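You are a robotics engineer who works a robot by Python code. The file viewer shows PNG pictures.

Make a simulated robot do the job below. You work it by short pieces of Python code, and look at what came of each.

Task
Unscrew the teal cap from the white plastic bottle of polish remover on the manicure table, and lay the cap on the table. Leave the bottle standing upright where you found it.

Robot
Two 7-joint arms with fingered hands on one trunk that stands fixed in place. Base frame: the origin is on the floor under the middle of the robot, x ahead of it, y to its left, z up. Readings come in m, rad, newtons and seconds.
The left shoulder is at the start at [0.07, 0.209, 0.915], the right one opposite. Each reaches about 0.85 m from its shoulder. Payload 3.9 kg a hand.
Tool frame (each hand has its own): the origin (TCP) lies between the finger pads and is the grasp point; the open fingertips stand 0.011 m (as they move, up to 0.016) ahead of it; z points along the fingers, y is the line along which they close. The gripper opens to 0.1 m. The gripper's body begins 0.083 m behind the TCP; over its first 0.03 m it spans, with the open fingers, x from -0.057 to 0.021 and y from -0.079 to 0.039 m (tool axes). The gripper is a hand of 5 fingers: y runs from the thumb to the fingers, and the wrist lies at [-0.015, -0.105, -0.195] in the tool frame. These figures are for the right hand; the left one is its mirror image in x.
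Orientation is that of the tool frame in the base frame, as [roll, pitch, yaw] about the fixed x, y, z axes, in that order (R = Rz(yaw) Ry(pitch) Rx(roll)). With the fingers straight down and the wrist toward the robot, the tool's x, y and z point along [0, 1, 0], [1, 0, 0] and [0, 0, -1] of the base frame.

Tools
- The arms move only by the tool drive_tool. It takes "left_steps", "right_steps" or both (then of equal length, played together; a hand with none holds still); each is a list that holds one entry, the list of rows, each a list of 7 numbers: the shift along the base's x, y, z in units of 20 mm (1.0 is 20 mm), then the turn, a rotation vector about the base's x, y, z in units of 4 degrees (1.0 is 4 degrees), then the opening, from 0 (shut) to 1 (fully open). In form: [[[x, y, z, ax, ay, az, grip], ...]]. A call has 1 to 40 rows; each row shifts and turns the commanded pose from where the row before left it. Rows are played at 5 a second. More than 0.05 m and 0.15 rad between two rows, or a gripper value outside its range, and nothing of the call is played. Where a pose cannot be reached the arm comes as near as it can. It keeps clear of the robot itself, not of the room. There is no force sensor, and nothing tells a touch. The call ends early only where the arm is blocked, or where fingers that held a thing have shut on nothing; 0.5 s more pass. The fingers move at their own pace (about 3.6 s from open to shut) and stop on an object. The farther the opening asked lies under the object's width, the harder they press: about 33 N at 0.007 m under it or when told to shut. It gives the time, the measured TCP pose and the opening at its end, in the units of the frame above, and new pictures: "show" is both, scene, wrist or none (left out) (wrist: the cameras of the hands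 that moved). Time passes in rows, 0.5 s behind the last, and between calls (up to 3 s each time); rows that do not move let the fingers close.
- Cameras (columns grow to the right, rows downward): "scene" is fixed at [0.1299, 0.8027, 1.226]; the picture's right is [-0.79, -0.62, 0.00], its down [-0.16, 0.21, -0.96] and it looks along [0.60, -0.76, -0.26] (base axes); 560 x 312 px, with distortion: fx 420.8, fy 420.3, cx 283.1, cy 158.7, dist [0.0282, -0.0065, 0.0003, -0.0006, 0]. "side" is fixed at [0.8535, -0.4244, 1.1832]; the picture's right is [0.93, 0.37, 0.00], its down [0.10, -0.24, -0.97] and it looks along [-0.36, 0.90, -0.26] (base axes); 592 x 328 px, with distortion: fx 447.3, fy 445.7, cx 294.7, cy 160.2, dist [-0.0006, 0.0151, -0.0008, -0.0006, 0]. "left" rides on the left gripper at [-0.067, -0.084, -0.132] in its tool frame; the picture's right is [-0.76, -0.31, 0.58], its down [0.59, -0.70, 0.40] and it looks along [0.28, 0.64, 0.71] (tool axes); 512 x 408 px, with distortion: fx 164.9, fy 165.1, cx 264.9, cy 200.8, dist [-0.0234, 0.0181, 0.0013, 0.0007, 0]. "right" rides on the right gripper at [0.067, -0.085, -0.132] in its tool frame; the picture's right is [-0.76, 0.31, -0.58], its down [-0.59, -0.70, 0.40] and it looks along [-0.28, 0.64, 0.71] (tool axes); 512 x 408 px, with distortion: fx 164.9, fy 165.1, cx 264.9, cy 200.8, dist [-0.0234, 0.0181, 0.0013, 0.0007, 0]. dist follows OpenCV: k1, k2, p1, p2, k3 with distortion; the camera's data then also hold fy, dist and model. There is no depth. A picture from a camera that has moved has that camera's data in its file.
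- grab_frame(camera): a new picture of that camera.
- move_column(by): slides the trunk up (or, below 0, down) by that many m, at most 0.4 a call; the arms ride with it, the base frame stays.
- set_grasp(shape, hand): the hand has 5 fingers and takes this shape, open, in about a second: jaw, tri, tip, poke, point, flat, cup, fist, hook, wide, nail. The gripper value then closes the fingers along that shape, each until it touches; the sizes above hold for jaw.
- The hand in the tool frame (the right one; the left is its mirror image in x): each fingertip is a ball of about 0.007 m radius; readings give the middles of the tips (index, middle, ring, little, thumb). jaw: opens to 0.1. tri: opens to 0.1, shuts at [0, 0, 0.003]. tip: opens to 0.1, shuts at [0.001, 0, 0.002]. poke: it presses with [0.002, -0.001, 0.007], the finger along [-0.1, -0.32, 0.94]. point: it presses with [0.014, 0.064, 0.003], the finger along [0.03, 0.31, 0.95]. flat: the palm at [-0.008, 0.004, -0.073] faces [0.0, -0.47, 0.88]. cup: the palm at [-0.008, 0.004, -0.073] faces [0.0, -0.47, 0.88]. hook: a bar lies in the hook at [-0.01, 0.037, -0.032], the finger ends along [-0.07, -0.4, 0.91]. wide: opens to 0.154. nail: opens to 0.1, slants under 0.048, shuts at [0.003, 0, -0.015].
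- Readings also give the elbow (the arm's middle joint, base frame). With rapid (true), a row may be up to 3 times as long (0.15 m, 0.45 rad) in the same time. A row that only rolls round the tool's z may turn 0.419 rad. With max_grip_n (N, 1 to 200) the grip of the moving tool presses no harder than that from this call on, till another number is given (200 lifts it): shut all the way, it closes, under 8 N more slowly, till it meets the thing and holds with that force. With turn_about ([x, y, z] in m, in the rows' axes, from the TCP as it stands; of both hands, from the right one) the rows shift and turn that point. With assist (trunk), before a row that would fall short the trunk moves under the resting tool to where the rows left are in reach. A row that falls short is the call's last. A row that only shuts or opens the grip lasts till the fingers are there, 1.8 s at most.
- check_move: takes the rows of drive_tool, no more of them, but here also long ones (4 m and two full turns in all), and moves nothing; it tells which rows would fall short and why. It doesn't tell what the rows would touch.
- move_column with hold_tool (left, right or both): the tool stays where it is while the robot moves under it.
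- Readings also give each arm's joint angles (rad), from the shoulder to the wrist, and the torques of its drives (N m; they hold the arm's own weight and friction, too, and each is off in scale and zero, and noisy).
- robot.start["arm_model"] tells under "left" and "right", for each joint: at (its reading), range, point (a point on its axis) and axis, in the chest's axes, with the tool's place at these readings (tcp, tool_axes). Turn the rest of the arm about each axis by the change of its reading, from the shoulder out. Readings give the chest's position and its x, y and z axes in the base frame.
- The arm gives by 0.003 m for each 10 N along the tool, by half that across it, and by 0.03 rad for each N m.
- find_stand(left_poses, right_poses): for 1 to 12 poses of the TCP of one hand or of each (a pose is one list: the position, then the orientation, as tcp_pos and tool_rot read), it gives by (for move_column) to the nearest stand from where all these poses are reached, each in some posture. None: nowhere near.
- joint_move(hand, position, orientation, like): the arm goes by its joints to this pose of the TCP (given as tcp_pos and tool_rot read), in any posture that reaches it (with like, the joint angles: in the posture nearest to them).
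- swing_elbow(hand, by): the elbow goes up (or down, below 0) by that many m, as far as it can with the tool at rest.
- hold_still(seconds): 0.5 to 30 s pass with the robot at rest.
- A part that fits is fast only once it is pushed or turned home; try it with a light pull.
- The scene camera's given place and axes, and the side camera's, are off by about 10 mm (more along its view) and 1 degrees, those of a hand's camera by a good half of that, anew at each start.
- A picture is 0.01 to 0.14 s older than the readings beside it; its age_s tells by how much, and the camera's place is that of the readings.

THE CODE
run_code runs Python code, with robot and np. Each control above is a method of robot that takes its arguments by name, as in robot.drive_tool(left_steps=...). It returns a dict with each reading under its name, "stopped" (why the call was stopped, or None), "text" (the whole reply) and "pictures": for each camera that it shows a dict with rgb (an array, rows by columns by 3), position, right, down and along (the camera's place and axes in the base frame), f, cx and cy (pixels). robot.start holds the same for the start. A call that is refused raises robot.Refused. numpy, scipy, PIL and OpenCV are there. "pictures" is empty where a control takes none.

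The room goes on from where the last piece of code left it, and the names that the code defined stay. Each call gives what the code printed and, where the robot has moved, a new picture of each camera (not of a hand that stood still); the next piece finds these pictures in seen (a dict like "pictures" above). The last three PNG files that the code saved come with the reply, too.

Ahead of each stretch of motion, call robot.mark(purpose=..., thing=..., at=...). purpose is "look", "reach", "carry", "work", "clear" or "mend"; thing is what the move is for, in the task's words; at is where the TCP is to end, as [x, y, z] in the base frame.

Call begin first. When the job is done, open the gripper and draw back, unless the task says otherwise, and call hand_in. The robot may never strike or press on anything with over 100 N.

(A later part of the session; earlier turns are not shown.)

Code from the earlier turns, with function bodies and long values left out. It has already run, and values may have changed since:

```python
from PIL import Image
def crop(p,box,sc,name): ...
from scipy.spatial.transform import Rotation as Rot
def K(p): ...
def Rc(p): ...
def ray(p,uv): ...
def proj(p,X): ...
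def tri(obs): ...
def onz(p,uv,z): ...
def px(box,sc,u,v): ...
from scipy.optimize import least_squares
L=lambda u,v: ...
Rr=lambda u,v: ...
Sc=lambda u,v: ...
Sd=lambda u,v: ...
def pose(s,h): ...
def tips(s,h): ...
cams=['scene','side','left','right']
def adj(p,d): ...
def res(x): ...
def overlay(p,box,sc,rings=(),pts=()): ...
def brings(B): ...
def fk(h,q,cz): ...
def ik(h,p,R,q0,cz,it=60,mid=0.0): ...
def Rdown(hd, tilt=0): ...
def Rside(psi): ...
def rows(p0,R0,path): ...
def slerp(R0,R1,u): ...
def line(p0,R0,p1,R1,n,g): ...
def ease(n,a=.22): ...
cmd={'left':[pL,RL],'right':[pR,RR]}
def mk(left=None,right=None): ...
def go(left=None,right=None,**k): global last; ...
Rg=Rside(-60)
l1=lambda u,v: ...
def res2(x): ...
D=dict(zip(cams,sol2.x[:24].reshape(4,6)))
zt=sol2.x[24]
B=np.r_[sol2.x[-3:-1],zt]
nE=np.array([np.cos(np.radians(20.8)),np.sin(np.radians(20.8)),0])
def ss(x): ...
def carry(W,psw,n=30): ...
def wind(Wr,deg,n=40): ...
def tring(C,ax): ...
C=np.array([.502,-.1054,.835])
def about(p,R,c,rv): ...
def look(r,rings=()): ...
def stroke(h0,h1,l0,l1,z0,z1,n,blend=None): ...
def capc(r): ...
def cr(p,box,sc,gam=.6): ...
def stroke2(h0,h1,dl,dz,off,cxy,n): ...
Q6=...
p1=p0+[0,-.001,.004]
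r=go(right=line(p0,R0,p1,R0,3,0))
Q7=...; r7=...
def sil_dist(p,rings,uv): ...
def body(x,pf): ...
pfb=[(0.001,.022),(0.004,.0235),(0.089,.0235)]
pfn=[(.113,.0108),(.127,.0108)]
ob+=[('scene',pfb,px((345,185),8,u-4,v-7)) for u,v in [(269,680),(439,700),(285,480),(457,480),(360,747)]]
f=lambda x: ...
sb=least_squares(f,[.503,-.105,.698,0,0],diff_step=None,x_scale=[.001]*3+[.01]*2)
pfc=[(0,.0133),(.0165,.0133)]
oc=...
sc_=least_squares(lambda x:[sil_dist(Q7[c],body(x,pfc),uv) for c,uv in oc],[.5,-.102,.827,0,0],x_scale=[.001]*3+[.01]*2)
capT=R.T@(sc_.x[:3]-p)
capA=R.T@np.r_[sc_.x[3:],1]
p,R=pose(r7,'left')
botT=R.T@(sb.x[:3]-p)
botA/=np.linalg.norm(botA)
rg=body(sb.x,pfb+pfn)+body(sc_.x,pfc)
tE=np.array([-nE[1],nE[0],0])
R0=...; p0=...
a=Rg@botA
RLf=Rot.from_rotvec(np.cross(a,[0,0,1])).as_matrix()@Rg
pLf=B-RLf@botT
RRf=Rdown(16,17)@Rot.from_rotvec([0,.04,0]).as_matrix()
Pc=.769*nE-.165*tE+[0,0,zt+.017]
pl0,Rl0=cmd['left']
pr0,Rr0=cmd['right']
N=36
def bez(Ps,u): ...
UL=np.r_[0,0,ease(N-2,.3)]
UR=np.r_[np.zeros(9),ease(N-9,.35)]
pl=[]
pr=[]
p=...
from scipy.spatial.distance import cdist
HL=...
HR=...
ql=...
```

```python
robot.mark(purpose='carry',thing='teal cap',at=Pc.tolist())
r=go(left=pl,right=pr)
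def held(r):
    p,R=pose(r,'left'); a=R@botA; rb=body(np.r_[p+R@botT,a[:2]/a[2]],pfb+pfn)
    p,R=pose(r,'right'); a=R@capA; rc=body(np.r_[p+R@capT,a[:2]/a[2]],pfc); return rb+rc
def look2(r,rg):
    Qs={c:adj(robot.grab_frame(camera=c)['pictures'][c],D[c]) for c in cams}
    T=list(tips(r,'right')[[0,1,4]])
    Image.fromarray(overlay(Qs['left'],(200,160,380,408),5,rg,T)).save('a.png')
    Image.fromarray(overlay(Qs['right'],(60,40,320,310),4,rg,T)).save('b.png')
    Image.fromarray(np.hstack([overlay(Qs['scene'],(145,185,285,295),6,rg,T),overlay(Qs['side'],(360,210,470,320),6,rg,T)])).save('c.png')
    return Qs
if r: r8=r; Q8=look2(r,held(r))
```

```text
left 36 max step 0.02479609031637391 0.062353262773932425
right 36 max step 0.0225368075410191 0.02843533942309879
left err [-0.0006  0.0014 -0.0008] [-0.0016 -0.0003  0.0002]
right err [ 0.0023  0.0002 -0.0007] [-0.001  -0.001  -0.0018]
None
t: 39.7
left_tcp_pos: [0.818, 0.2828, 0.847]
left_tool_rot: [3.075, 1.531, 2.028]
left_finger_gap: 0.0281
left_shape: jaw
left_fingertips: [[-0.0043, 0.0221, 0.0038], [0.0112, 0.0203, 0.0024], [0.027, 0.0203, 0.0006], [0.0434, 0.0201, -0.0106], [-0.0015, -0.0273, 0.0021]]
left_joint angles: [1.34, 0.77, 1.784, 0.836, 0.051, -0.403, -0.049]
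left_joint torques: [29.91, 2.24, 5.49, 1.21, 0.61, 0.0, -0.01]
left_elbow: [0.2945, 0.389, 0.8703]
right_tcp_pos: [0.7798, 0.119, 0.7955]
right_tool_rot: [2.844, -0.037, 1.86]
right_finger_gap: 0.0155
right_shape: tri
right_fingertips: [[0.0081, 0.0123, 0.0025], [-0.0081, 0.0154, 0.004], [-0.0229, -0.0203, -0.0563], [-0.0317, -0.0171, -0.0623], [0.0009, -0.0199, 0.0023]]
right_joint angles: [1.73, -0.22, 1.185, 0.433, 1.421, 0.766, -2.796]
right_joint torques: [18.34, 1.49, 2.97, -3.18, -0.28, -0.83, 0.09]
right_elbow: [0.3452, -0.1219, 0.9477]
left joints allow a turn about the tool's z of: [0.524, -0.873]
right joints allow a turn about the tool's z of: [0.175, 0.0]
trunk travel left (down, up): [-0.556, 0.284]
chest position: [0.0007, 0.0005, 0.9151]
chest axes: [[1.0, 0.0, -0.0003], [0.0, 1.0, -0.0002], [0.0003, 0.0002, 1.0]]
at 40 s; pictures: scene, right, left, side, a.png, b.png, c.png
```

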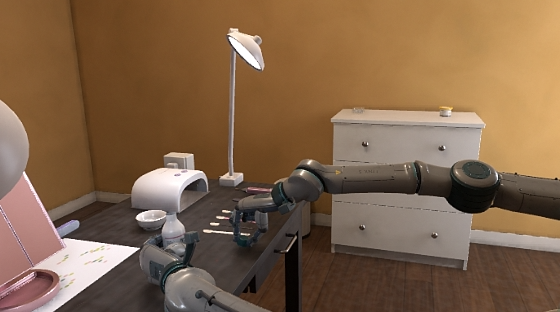

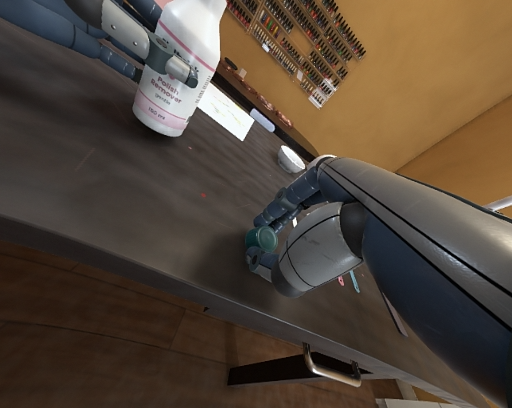

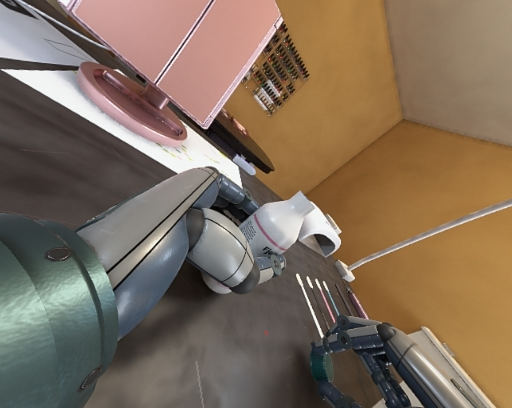

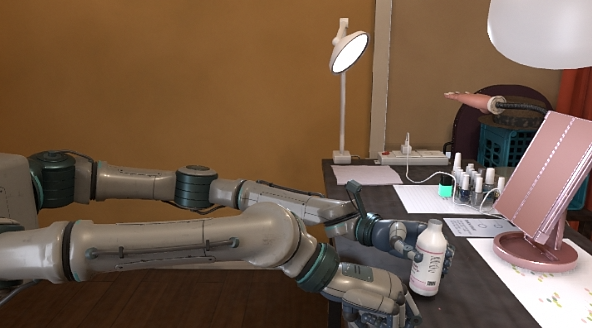

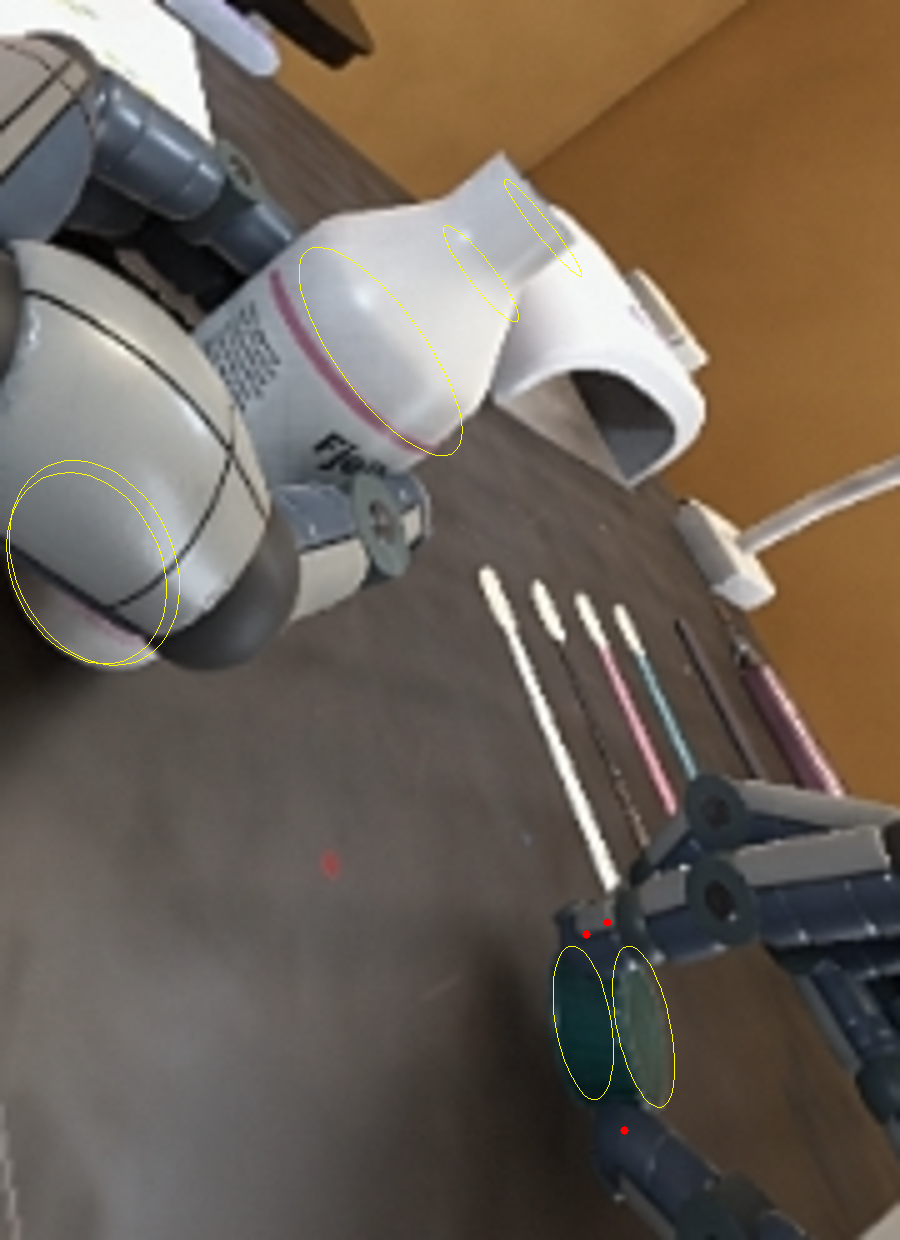

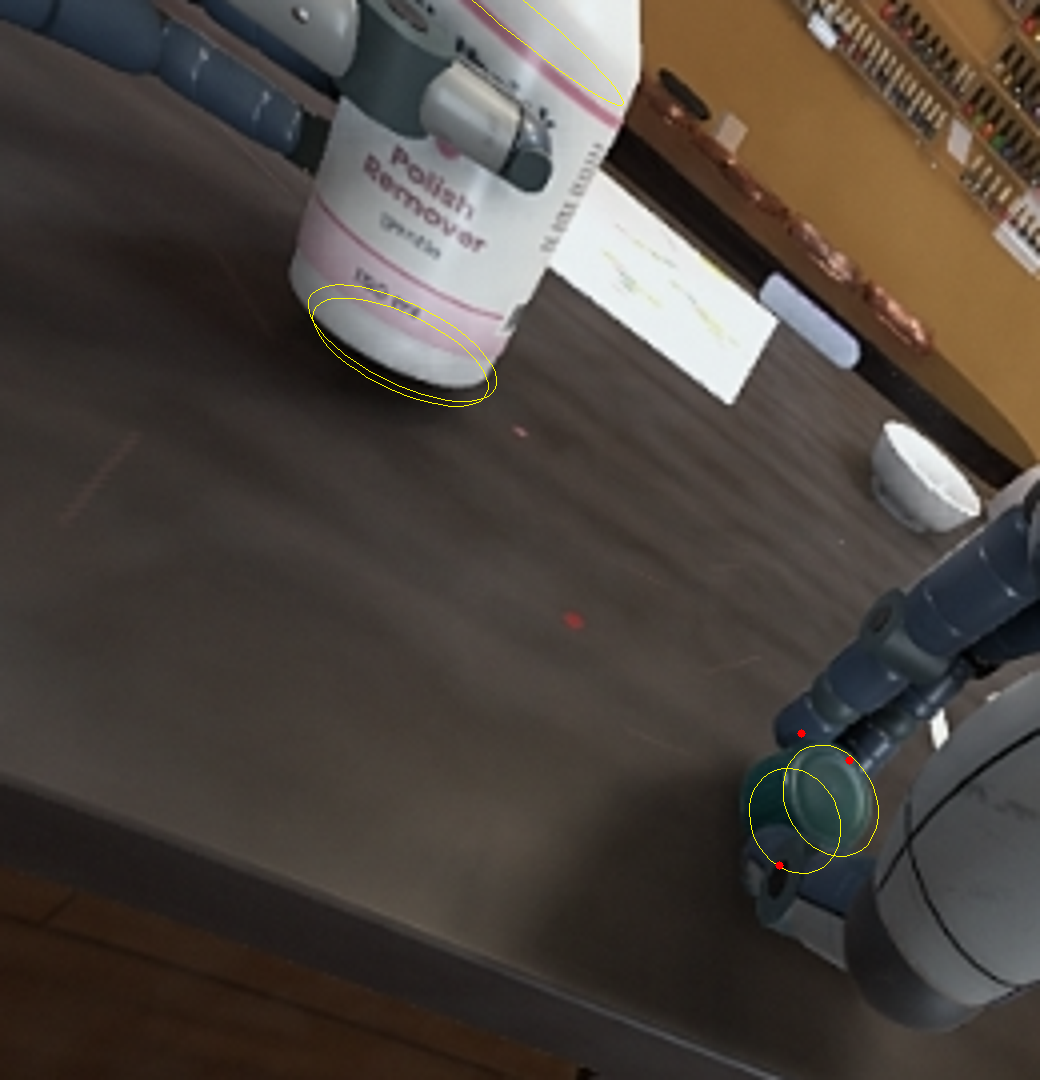

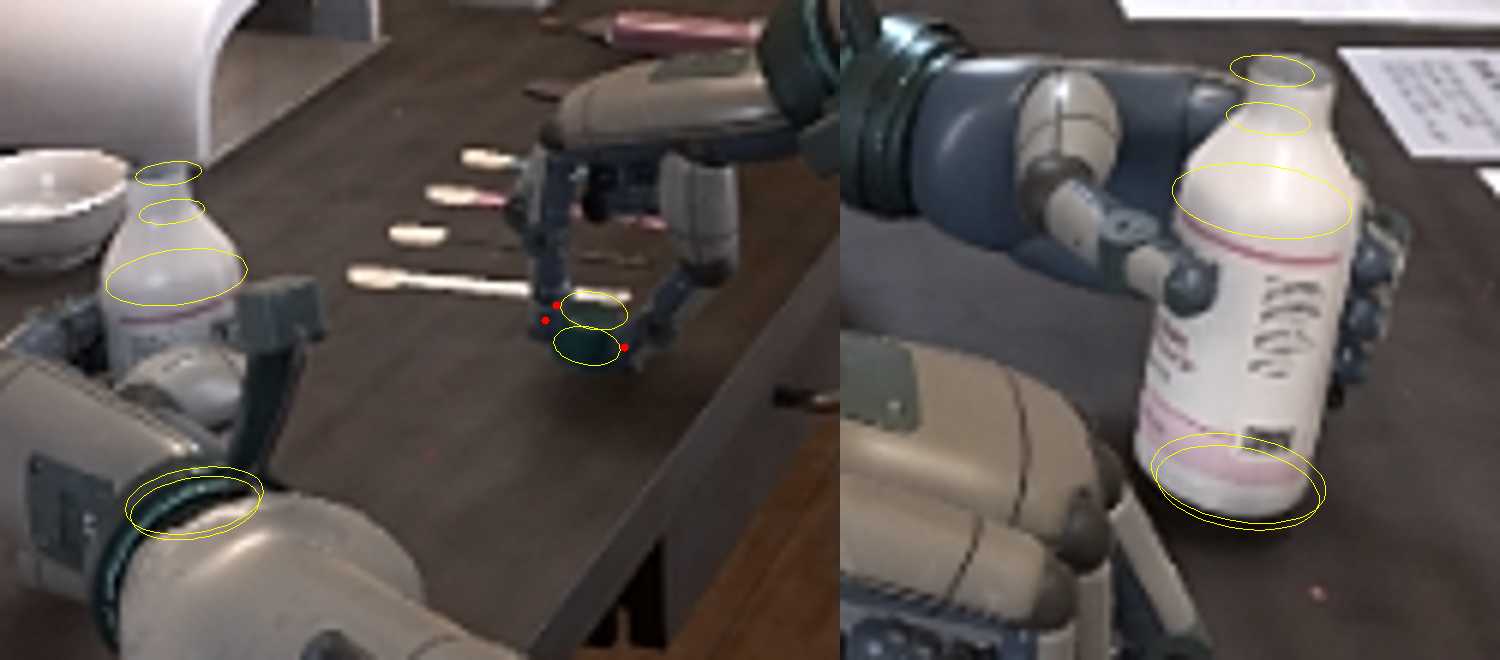

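```python
l8=lambda u,v:px((200,160),5,u,v); r8_=lambda u,v:px((60,40),4,u,v); c8=lambda u,v:px((145,185),6,u,v); d8=lambda u,v:px((360,210),6,u-840,v)
print(tri([(Q8['left'],l8(330,865)),(Q8['right'],r8_(573,620)),(Q8['scene'],c8(433,452))]))
print(tri([(Q8['side'],d8(1317,593)),(Q8['right'],r8_(519,432))]))
print('edge',[onz(Q8['right'],r8_(*uv),zt)@nE for uv in [(0,772),(400,935),(780,1078)]])
ob=[('left',pfn,l8(503,152)),('left',pfn,l8(575,240)),('left',pfn,l8(465,187)),('left',pfn,l8(535,268)),('left',pfb,l8(273,268)),('left',pfb,l8(440,455)),('left',pfb,l8(110,668)),
('right',pfb,r8_(314,192)),('right',pfb,r8_(292,262)),('right',pfb,r8_(380,362)),('right',pfb,r8_(450,388)),('right',pfb,r8_(505,352)),('right',pfb,r8_(622,122)),
('side',pfb,d8(1135,440)),('side',pfb,d8(1172,220)),('side',pfb,d8(1356,250)),('side',pfb,d8(1316,465)),('side',pfb,d8(1240,517)),('side',pfn,d8(1248,80)),('side',pfn,d8(1334,88)),('side',pfn,d8(1290,52)),
('scene',pfb,c8(100,290)),('scene',pfb,c8(241,272)),('scene',pfn,c8(128,190)),('scene',pfn,c8(195,185))]
sb=least_squares(lambda x:[sil_dist(Q8[c],body(x,pf),uv) for c,pf,uv in ob],np.r_[B+[0,0,.012],0,0],x_scale=[.001]*3+[.01]*2); print(sb.x,sb.fun)
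p,R=pose(r8,'left'); botT=R.T@(sb.x[:3]-p); botA=R.T@np.r_[sb.x[3:],1]; botA/=np.linalg.norm(botA); print('bottle base in tool',botT,botA)
Image.fromarray(np.hstack([cr(Q8['left'],(290,320,360,408),9),cr(Q8['scene'],(220,220,270,264),18)])).save('a.png')
rc=held(r8)[-2]; print('cap bottom centre',rc[0],'lowest',rc[0][2]-.0133*np.hypot(*rc[2][:2,2]),'tips',tips(r8,'right')[[0,1,4]])
```

```text
(array([0.7886, 0.1947, 0.7689]), [array([ 0.3, -0.1]), array([-0.9,  1. ]), array([-0.4, -0.4])])
(array([0.8344, 0.2613, 0.7683]), [array([ 0.2, -0.7]), array([-0.1,  0.9])])
edge [np.float64(0.7219733335106348), np.float64(0.7200765292116991), np.float64(0.7208648566187379)]
[0.8044 0.2873 0.7836 0.0957 0.0095] [ 0.1783 -1.1989 -0.1568 -1.8877 -0.1525  1.4651 -0.3875  0.7156  0.9313 -1.2811 -0.5877  1.398   0.9753  0.1941  0.7476  0.0161  0.8491  1.1242  0.7945
 -0.6159 -1.9833 -0.2109  0.1285 -0.8536  1.0227]
bottle base in tool [ 0.0637 -0.0096 -0.0082] [-0.996   0.0898 -0.0001]
cap bottom centre [0.7811 0.1161 0.7832] lowest 0.7799664422223372 tips [[0.7895 0.1303 0.797 ]
 [0.7974 0.1158 0.7959]
 [0.7619 0.1149 0.7875]]
at 40 s; pictures: a.png
```

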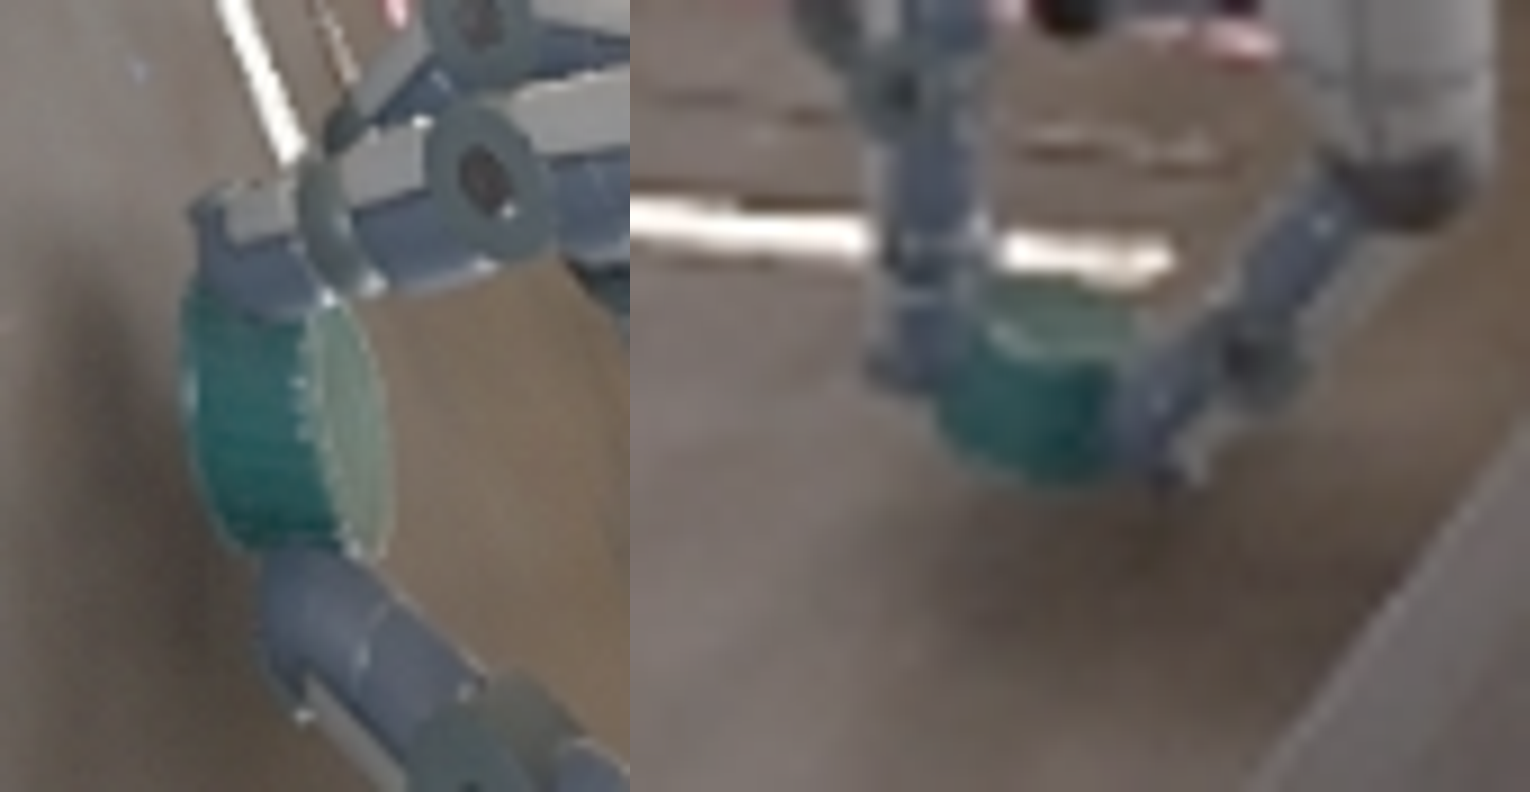

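```python
p0,R0=cmd['right']; p1=p0+[-.0005,0,-.0108]
robot.mark(purpose='carry',thing='teal cap',at=p1.tolist())
r=go(right=[(p0+(p1-p0)*u,R0,0) for u in ease(4,.4)])
if r:
    Q9=look2(r,[]); r9=r
    Image.fromarray(np.hstack([cr(Q9['left'],(285,320,355,408),9),cr(Q9['scene'],(220,220,270,264),18)])).save('a.png')
    p,R=pose(r,'left'); wr=p+R@[.015,-.105,-.195]; print('wrist',wr,wr@nE)
    Image.fromarray(overlay(Q9['side'],(290,170,400,270),9,[],[wr,wr-[0,0,.02],wr-[0,0,.04],np.r_[wr[:2],zt]])).save('c.png')
```

```text
right 4 max step 0.0040543379545865295 0.0
right err [0.0025 0.0001 0.0003] [-0.0003  0.0003  0.0013]
None
t: 41.0
left_tcp_pos: [0.8179, 0.2827, 0.8473]
left_tool_rot: [3.075, 1.531, 2.028]
left_finger_gap: 0.0283
left_shape: jaw
left_fingertips: [[-0.0043, 0.0221, 0.0038], [0.0112, 0.0203, 0.0024], [0.0267, 0.0213, -0.0003], [0.0433, 0.0208, -0.0116], [-0.0015, -0.0273, 0.0021]]
left_joint angles: [1.34, 0.77, 1.784, 0.836, 0.051, -0.403, -0.049]
left_joint torques: [29.14, 2.43, 5.55, 1.05, 0.63, -0.05, 0.02]
left_elbow: [0.2945, 0.389, 0.8703]
right_tcp_pos: [0.7795, 0.1189, 0.7857]
right_tool_rot: [2.845, -0.038, 1.863]
right_finger_gap: 0.0157
right_shape: tri
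right_fingertips: [[0.0081, 0.0123, 0.0025], [-0.0081, 0.0154, 0.004], [-0.0229, -0.0203, -0.0563], [-0.0317, -0.0171, -0.0623], [-0.0001, -0.0196, 0.0009]]
right_joint angles: [1.717, -0.213, 1.175, 0.45, 1.408, 0.747, -2.766]
right_joint torques: [17.85, 0.96, 3.4, -3.62, -0.12, -0.69, 0.01]
right_elbow: [0.3429, -0.1234, 0.944]
right joints allow a turn about the tool's z of: [0.175, 0.0]
trunk travel left (down, up): [-0.556, 0.284]
chest position: [0.0007, 0.0005, 0.9151]
chest axes: [[1.0, 0.0, -0.0002], [0.0, 1.0, -0.0001], [0.0002, 0.0001, 1.0]]
wrist [0.6292 0.3994 0.8398] 0.7300796584250709
at 41 s; pictures: scene, right, side, b.png, a.png, c.png
```

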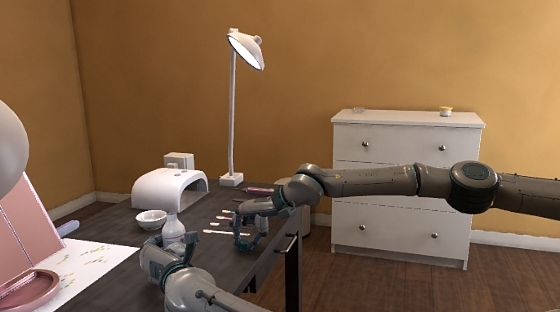

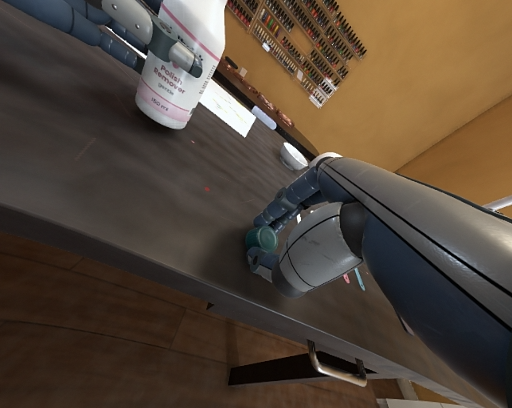

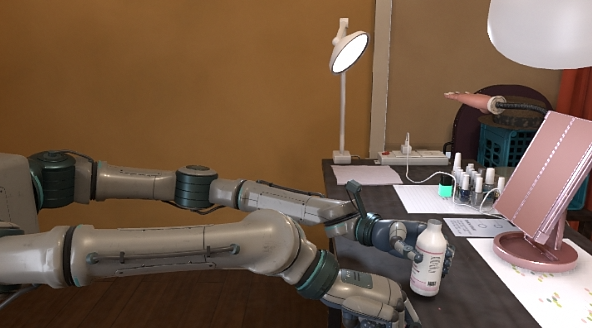

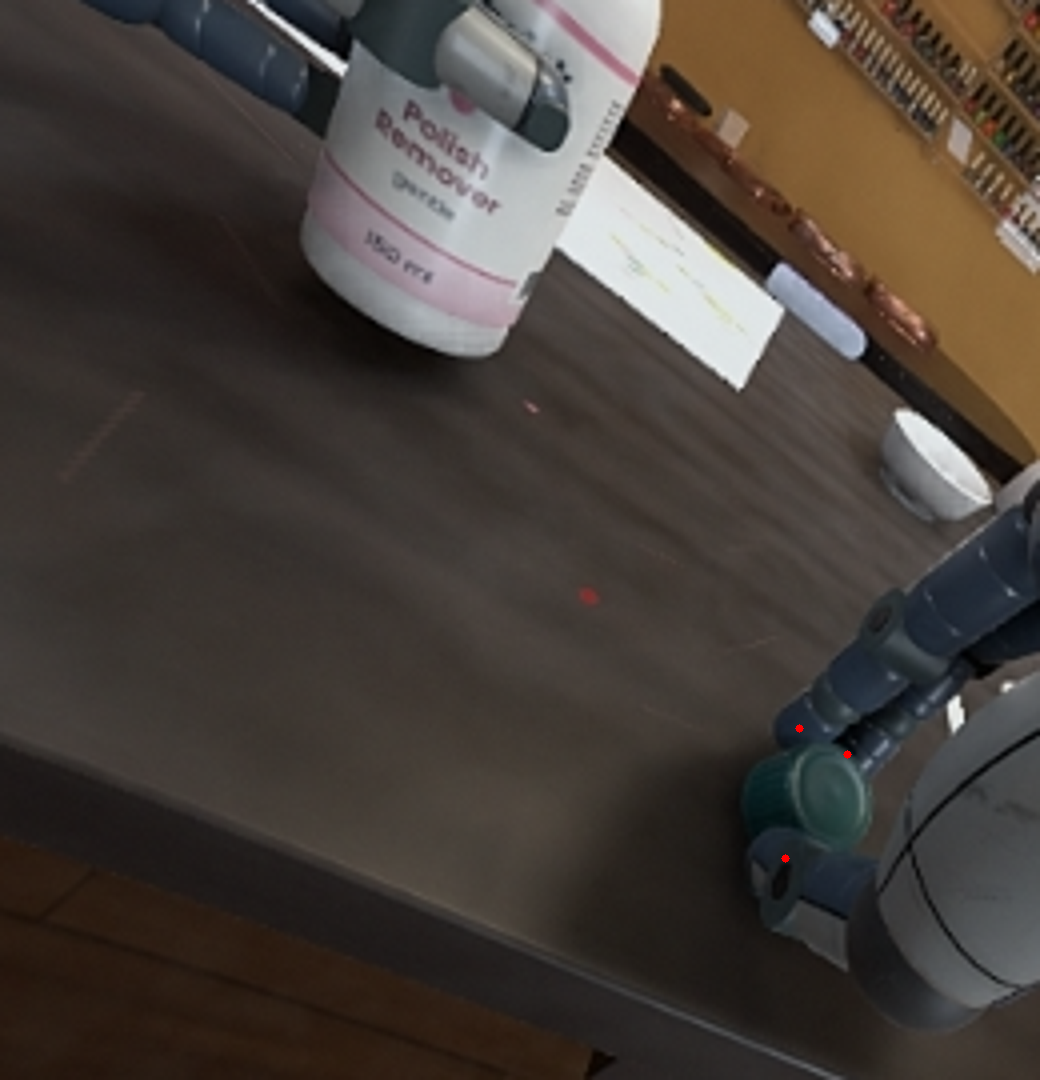

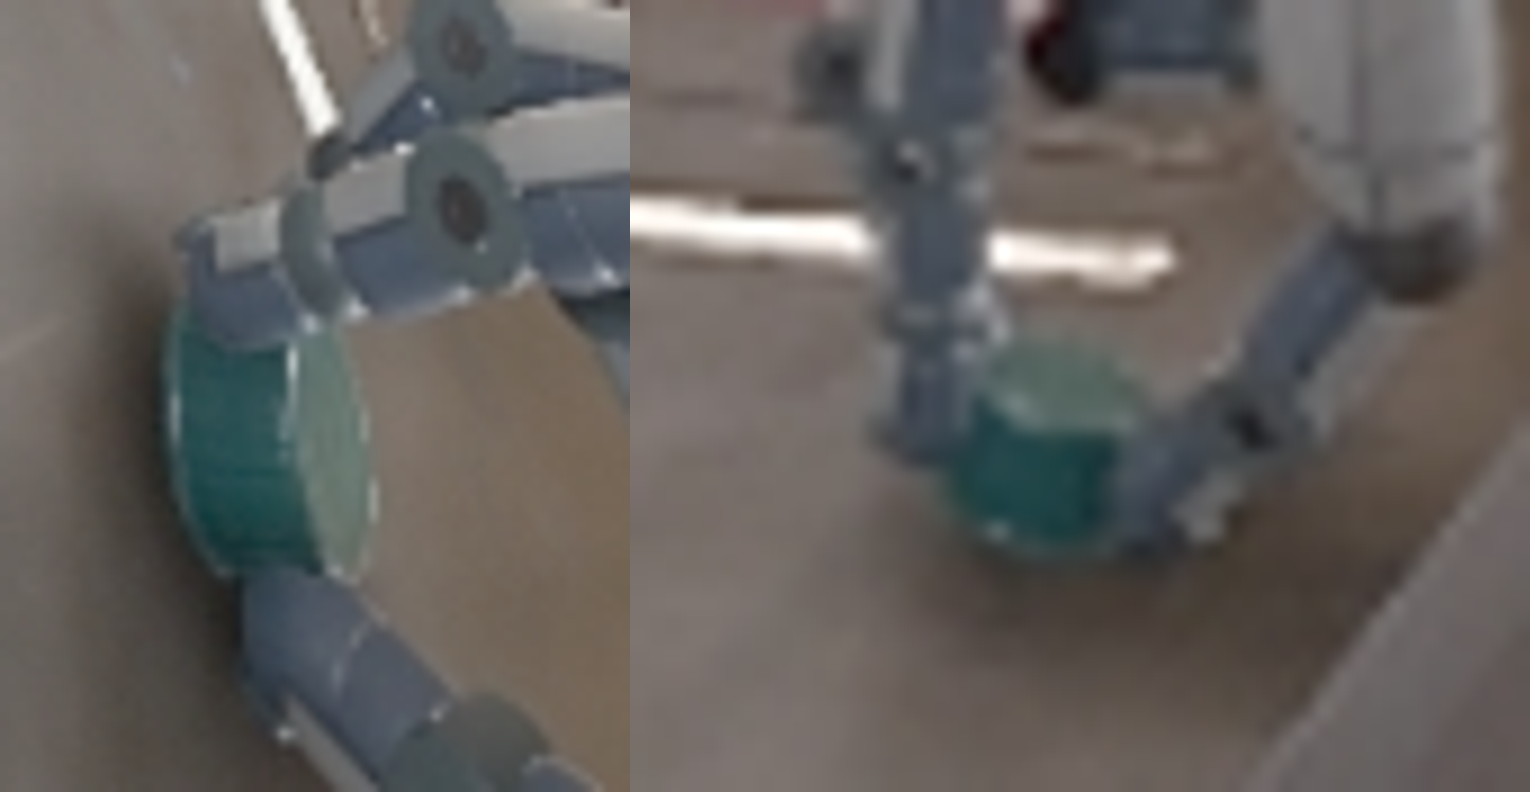

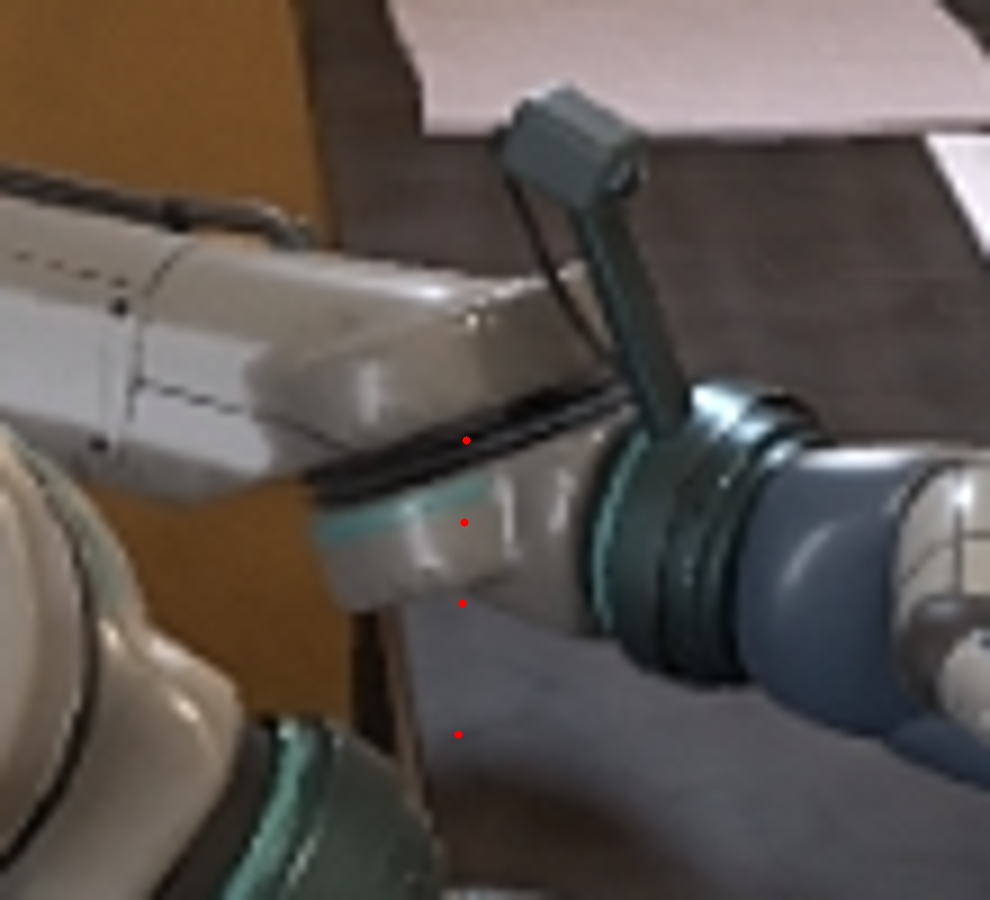

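```python
p0,R0=cmd['right']; pe=np.array([.63,.0,.89])
robot.mark(purpose='clear',thing='teal cap',at=pe.tolist())
path=[(p0+[0,0,z],R0,g) for z,g in [(0,.19),(0,.24),(.0005,.29),(.0012,.34),(.002,.39),(.003,.44)]]
q0=path[-1][0]
path+=[(bez([q0,q0+[-.008,-.002,.06],pe+[.06,.04,-.015],pe],u),slerp(R0,Rdown(10,17),u),.44+.4*ss(u)) for u in ease(14,.4)]
r=go(right=path)
if r:
    r10=r; Q10=look2(r,held(r)[:-2])
```

```text
right 20 max step 0.029785134440096242 0.014537775275972315
right err [0.0004 0.0002 0.0008] [-0.      0.0001  0.0067]
None
t: 45.7
left_tcp_pos: [0.8179, 0.2825, 0.8474]
left_tool_rot: [3.092, 1.528, 2.044]
left_finger_gap: 0.0284
left_shape: jaw
left_fingertips: [[-0.0053, 0.021, 0.0041], [0.0102, 0.0215, 0.0032], [0.0267, 0.0213, -0.0003], [0.0433, 0.0208, -0.0116], [0.0, -0.028, 0.0029]]
left_joint angles: [1.34, 0.77, 1.784, 0.836, 0.051, -0.403, -0.049]
left_joint torques: [29.7, 2.85, 5.51, 1.2, 0.57, 0.03, 0.02]
left_elbow: [0.2945, 0.389, 0.8703]
right_tcp_pos: [0.6304, 0.0002, 0.8908]
right_tool_rot: [2.845, 0.0, 1.752]
right_finger_gap: 0.0832
right_shape: tri
right_fingertips: [[0.0097, 0.0482, 0.0017], [-0.0083, 0.048, 0.0044], [-0.0233, -0.0169, -0.041], [-0.0332, -0.0168, -0.0476], [0.0002, -0.0499, 0.0028]]
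right_joint angles: [2.365, 0.429, 0.998, 1.693, 1.11, 0.963, -2.152]
right_joint torques: [13.58, 1.09, 6.64, -5.27, -0.49, -0.43, 0.05]
right_elbow: [0.2725, -0.3059, 1.1006]
right joints allow a turn about the tool's z of: [1.92, -0.524]
trunk travel left (down, up): [-0.556, 0.284]
chest position: [0.0006, 0.0003, 0.9151]
chest axes: [[1.0, 0.0, -0.0002], [0.0, 1.0, 0.0001], [0.0002, -0.0001, 1.0]]
at 46 s; pictures: scene, right, side, a.png, b.png, c.png
```

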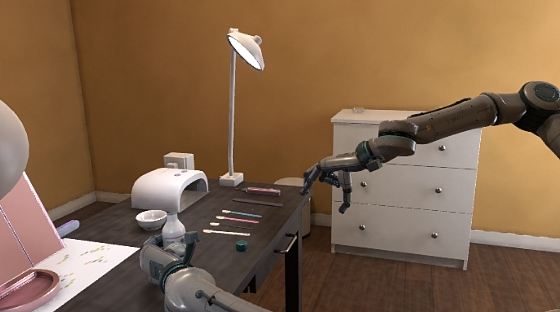

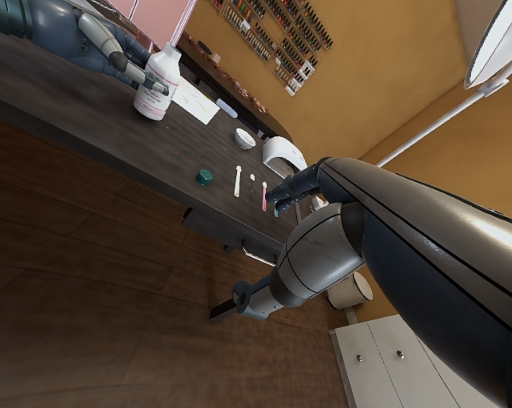

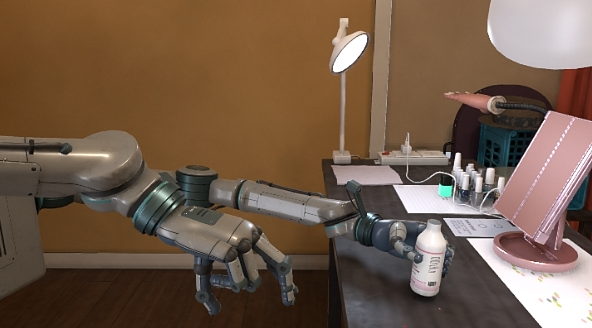

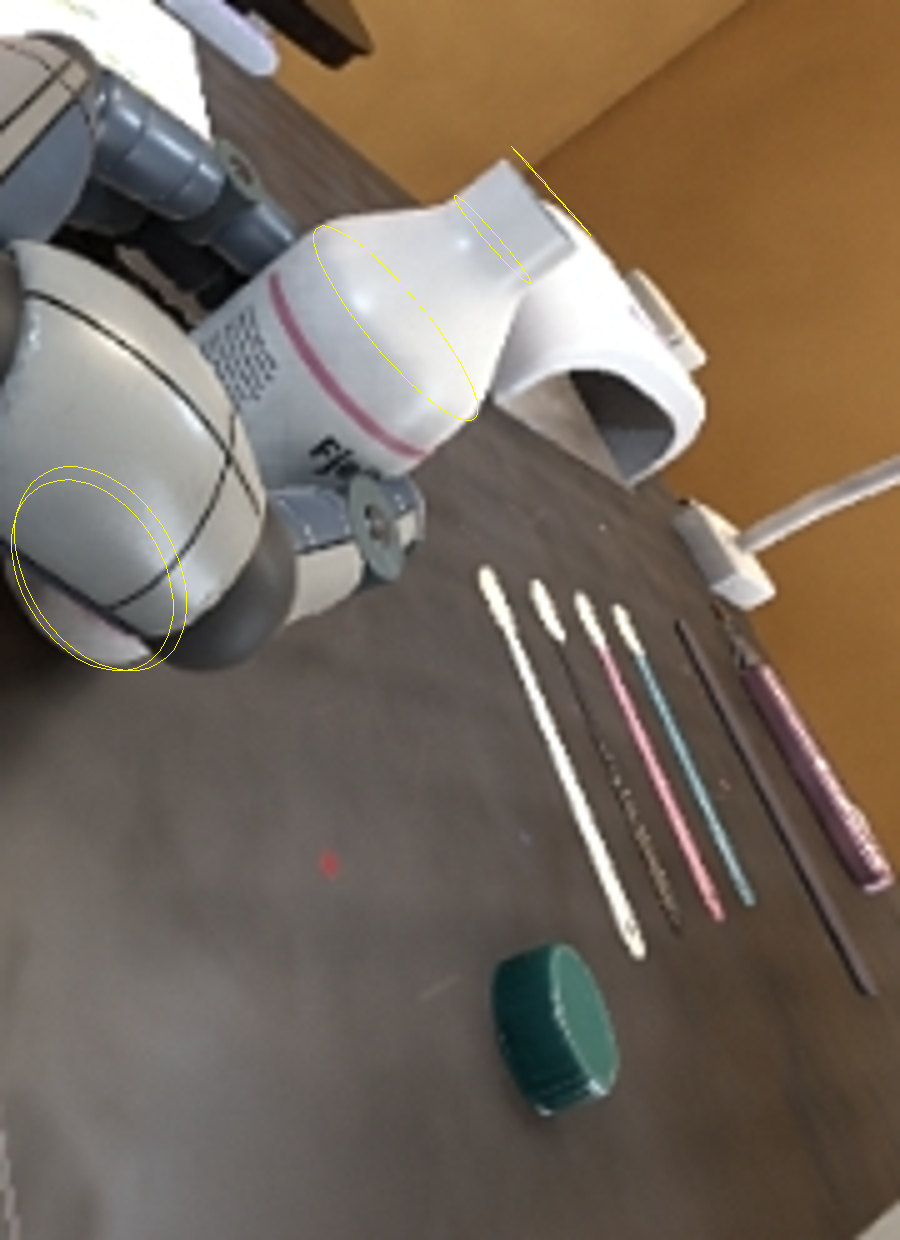

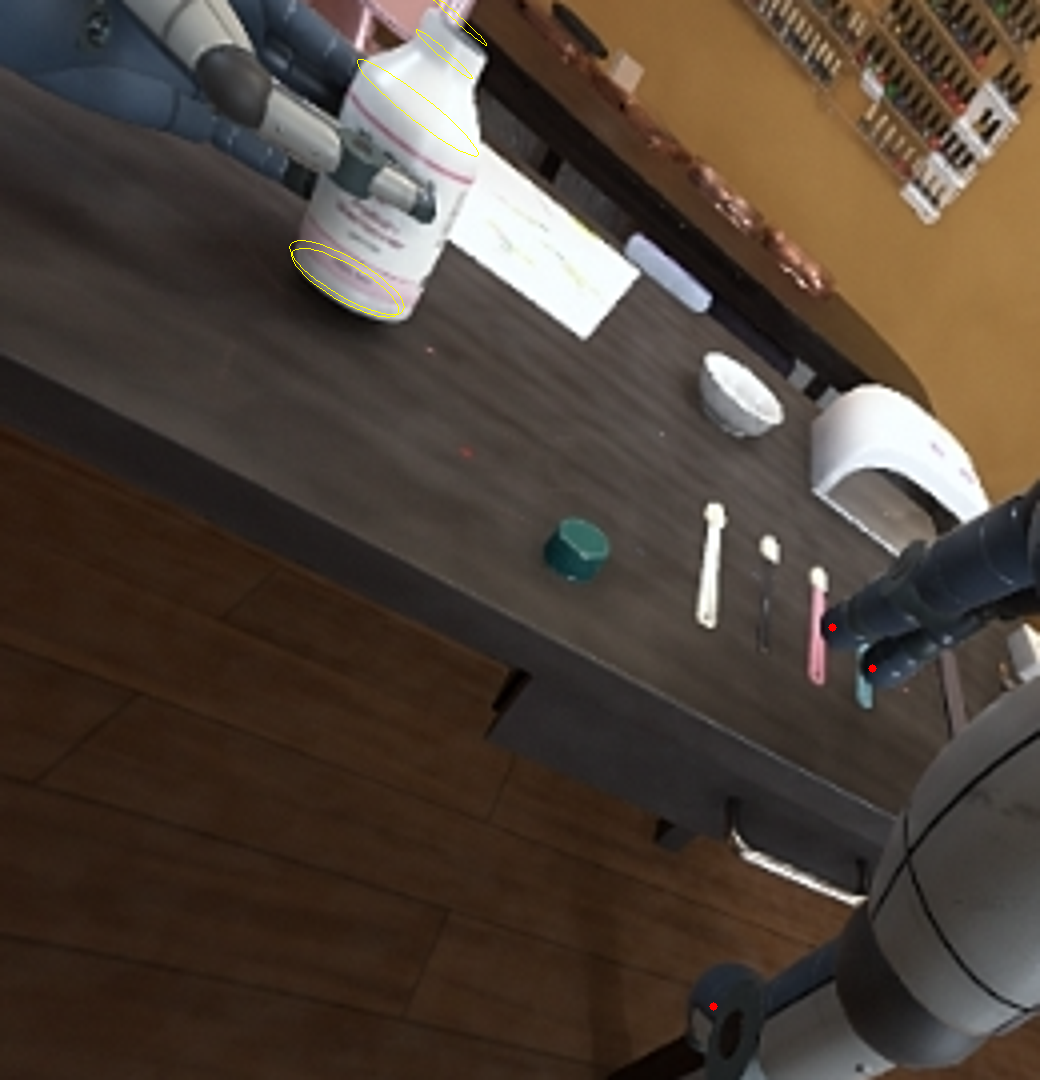

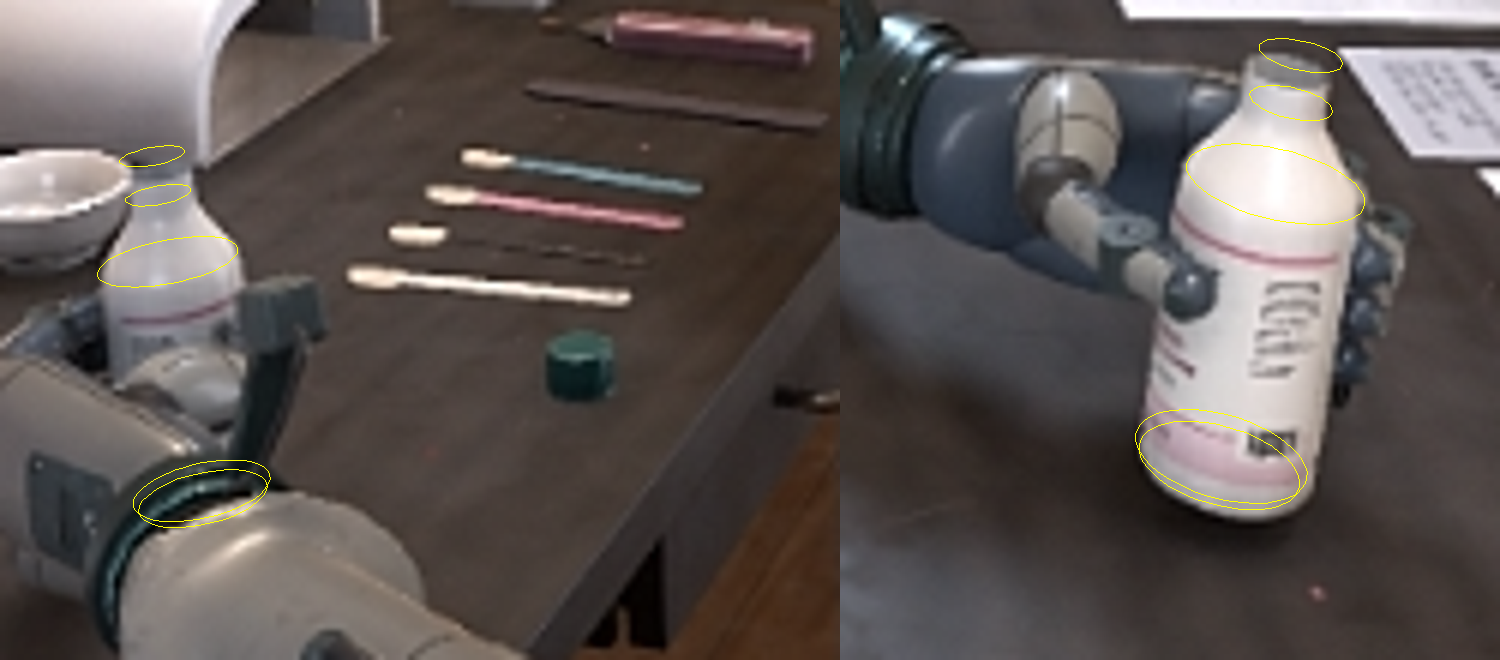

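```python
ob=[('left','n',l8(506,158)),('left','n',l8(575,240)),('left','n',l8(470,188)),('left','n',l8(535,272)),('left','n',l8(538,195)),('left','b',l8(270,273)),('left','b',l8(428,455)),('left','b',l8(110,668)),
('right','b',r8_(305,212)),('right','b',r8_(345,97)),('right','b',r8_(340,303)),('right','b',r8_(392,322)),('right','b',r8_(420,295)),('right','b',r8_(473,183)),('right','n',r8_(432,8)),('right','n',r8_(485,54)),
('side','b',d8(1142,430)),('side','b',d8(1171,220)),('side','b',d8(1355,250)),('side','b',d8(1320,460)),('side','b',d8(1245,520)),('side','n',d8(1243,80)),('side','n',d8(1329,88)),('side','n',d8(1288,51)),
('scene','b',c8(102,290)),('scene','b',c8(242,272)),('scene','n',c8(131,190)),('scene','n',c8(196,185))]
def ff(x):
    pf={'b':[(0.0,x[5]-.004),(.001,x[5]-.0013),(0.004,x[5]),(0.089,x[5])],'n':[(.11,x[6]),(x[7],x[6])]}
    return [sil_dist(Q10[c],body(x[:5],pf[k]),uv) for c,k,uv in ob]
sb=least_squares(ff,np.r_[B+[0,0,.012],.04,0.001,.024,.011,.125],x_scale=[.001]*3+[.01]*2+[.001]*3); print(sb.x,sb.fun)
p,R=pose(r10,'left'); botT=R.T@(sb.x[:3]-p); botA=R.T@np.r_[sb.x[3:5],1]; botA/=np.linalg.norm(botA); print('bottle base in tool',botT,botA)
R0=cmd['left'][1]; RLf=Rot.from_rotvec(.85*np.cross(R0@botA,[0,0,1])).as_matrix()@R0
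pLf=np.r_[B[:2],.7672]-RLf@botT; print(pLf,RLf@botA,'wrist',pLf+RLf@[.015,-.105,-.195],'hand low',pLf+RLf@[.058,0,-.08])
```

```text
[0.8066 0.286  0.7826 0.0686 0.015  0.0239 0.0104 0.1254] [ 0.6704 -0.0086  0.1364 -1.5714  0.0263 -0.3686 -0.8172 -0.3092  0.5682  0.0412 -0.1349  0.0449  0.4951  1.1493 -0.8253  1.1357  0.2322  0.792  -0.4895
 -0.1479  0.4225  1.2675 -0.4995 -0.2155 -0.3593 -0.2133 -0.5867  0.8491]
bottle base in tool [ 0.0651 -0.0082 -0.0059] [-0.9974  0.0689 -0.0215]
[0.8179 0.2812 0.8325] [0.0101 0.0024 0.9999] wrist [0.6299 0.3982 0.8161] hand low [0.78   0.3533 0.7765]
at 46 s; pictures: none, as the robot has not moved
```

```python
p0,R0=cmd['left']; p1=pLf+[.0003,-.0005,.0004]
robot.mark(purpose='carry',thing='bottle of polish remover',at=p1.tolist())
r=go(left=[(p0+(p1-p0)*u,slerp(R0,RLf,min(1,u*1.2)),0) for u in ease(6,.4)])
if r:
    r11=r; Q11=look2(r,body(np.r_[B,0,0],pfb+[(.11,.0105),(.1255,.0105)]))
```

```text
left 6 max step 0.004080322828824172 0.01907257830451179
left err [0.0002 0.002  0.0026] [ 0.0007  0.0029 -0.0009]
None
t: 47.1
left_tcp_pos: [0.8184, 0.2827, 0.8355]
left_tool_rot: [2.007, 1.508, 0.96]
left_finger_gap: 0.0284
left_shape: jaw
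left_fingertips: [[-0.005, 0.021, 0.0039], [0.0102, 0.0215, 0.0032], [0.0267, 0.0213, -0.0003], [0.0433, 0.0208, -0.0116], [0.0, -0.028, 0.0029]]
left_joint angles: [1.251, 0.73, 1.913, 0.794, 0.091, -0.438, -0.197]
left_joint torques: [26.08, 2.66, 4.72, 1.35, 0.39, -0.18, -0.19]
left_elbow: [0.2936, 0.3793, 0.8524]
right_tcp_pos: [0.6304, 0.0004, 0.891]
right_tool_rot: [2.845, 0.002, 1.751]
right_finger_gap: 0.0832
right_shape: tri
right_fingertips: [[0.0097, 0.0482, 0.0017], [-0.0083, 0.048, 0.0044], [-0.0233, -0.0169, -0.041], [-0.0332, -0.0168, -0.0476], [0.0002, -0.0499, 0.0028]]
right_joint angles: [2.365, 0.428, 0.998, 1.691, 1.112, 0.963, -2.154]
right_joint torques: [13.45, 1.03, 6.66, -5.31, -0.61, -0.46, 0.06]
right_elbow: [0.2721, -0.3054, 1.0978]
left joints allow a turn about the tool's z of: [0.349, -1.047]
trunk travel left (down, up): [-0.556, 0.284]
chest position: [0.0004, 0.0004, 0.9152]
chest axes: [[1.0, 0.0, 0.0002], [0.0, 1.0, 0.0], [-0.0002, 0.0, 1.0]]
at 47 s; pictures: scene, left, side, a.png, b.png, c.png
```

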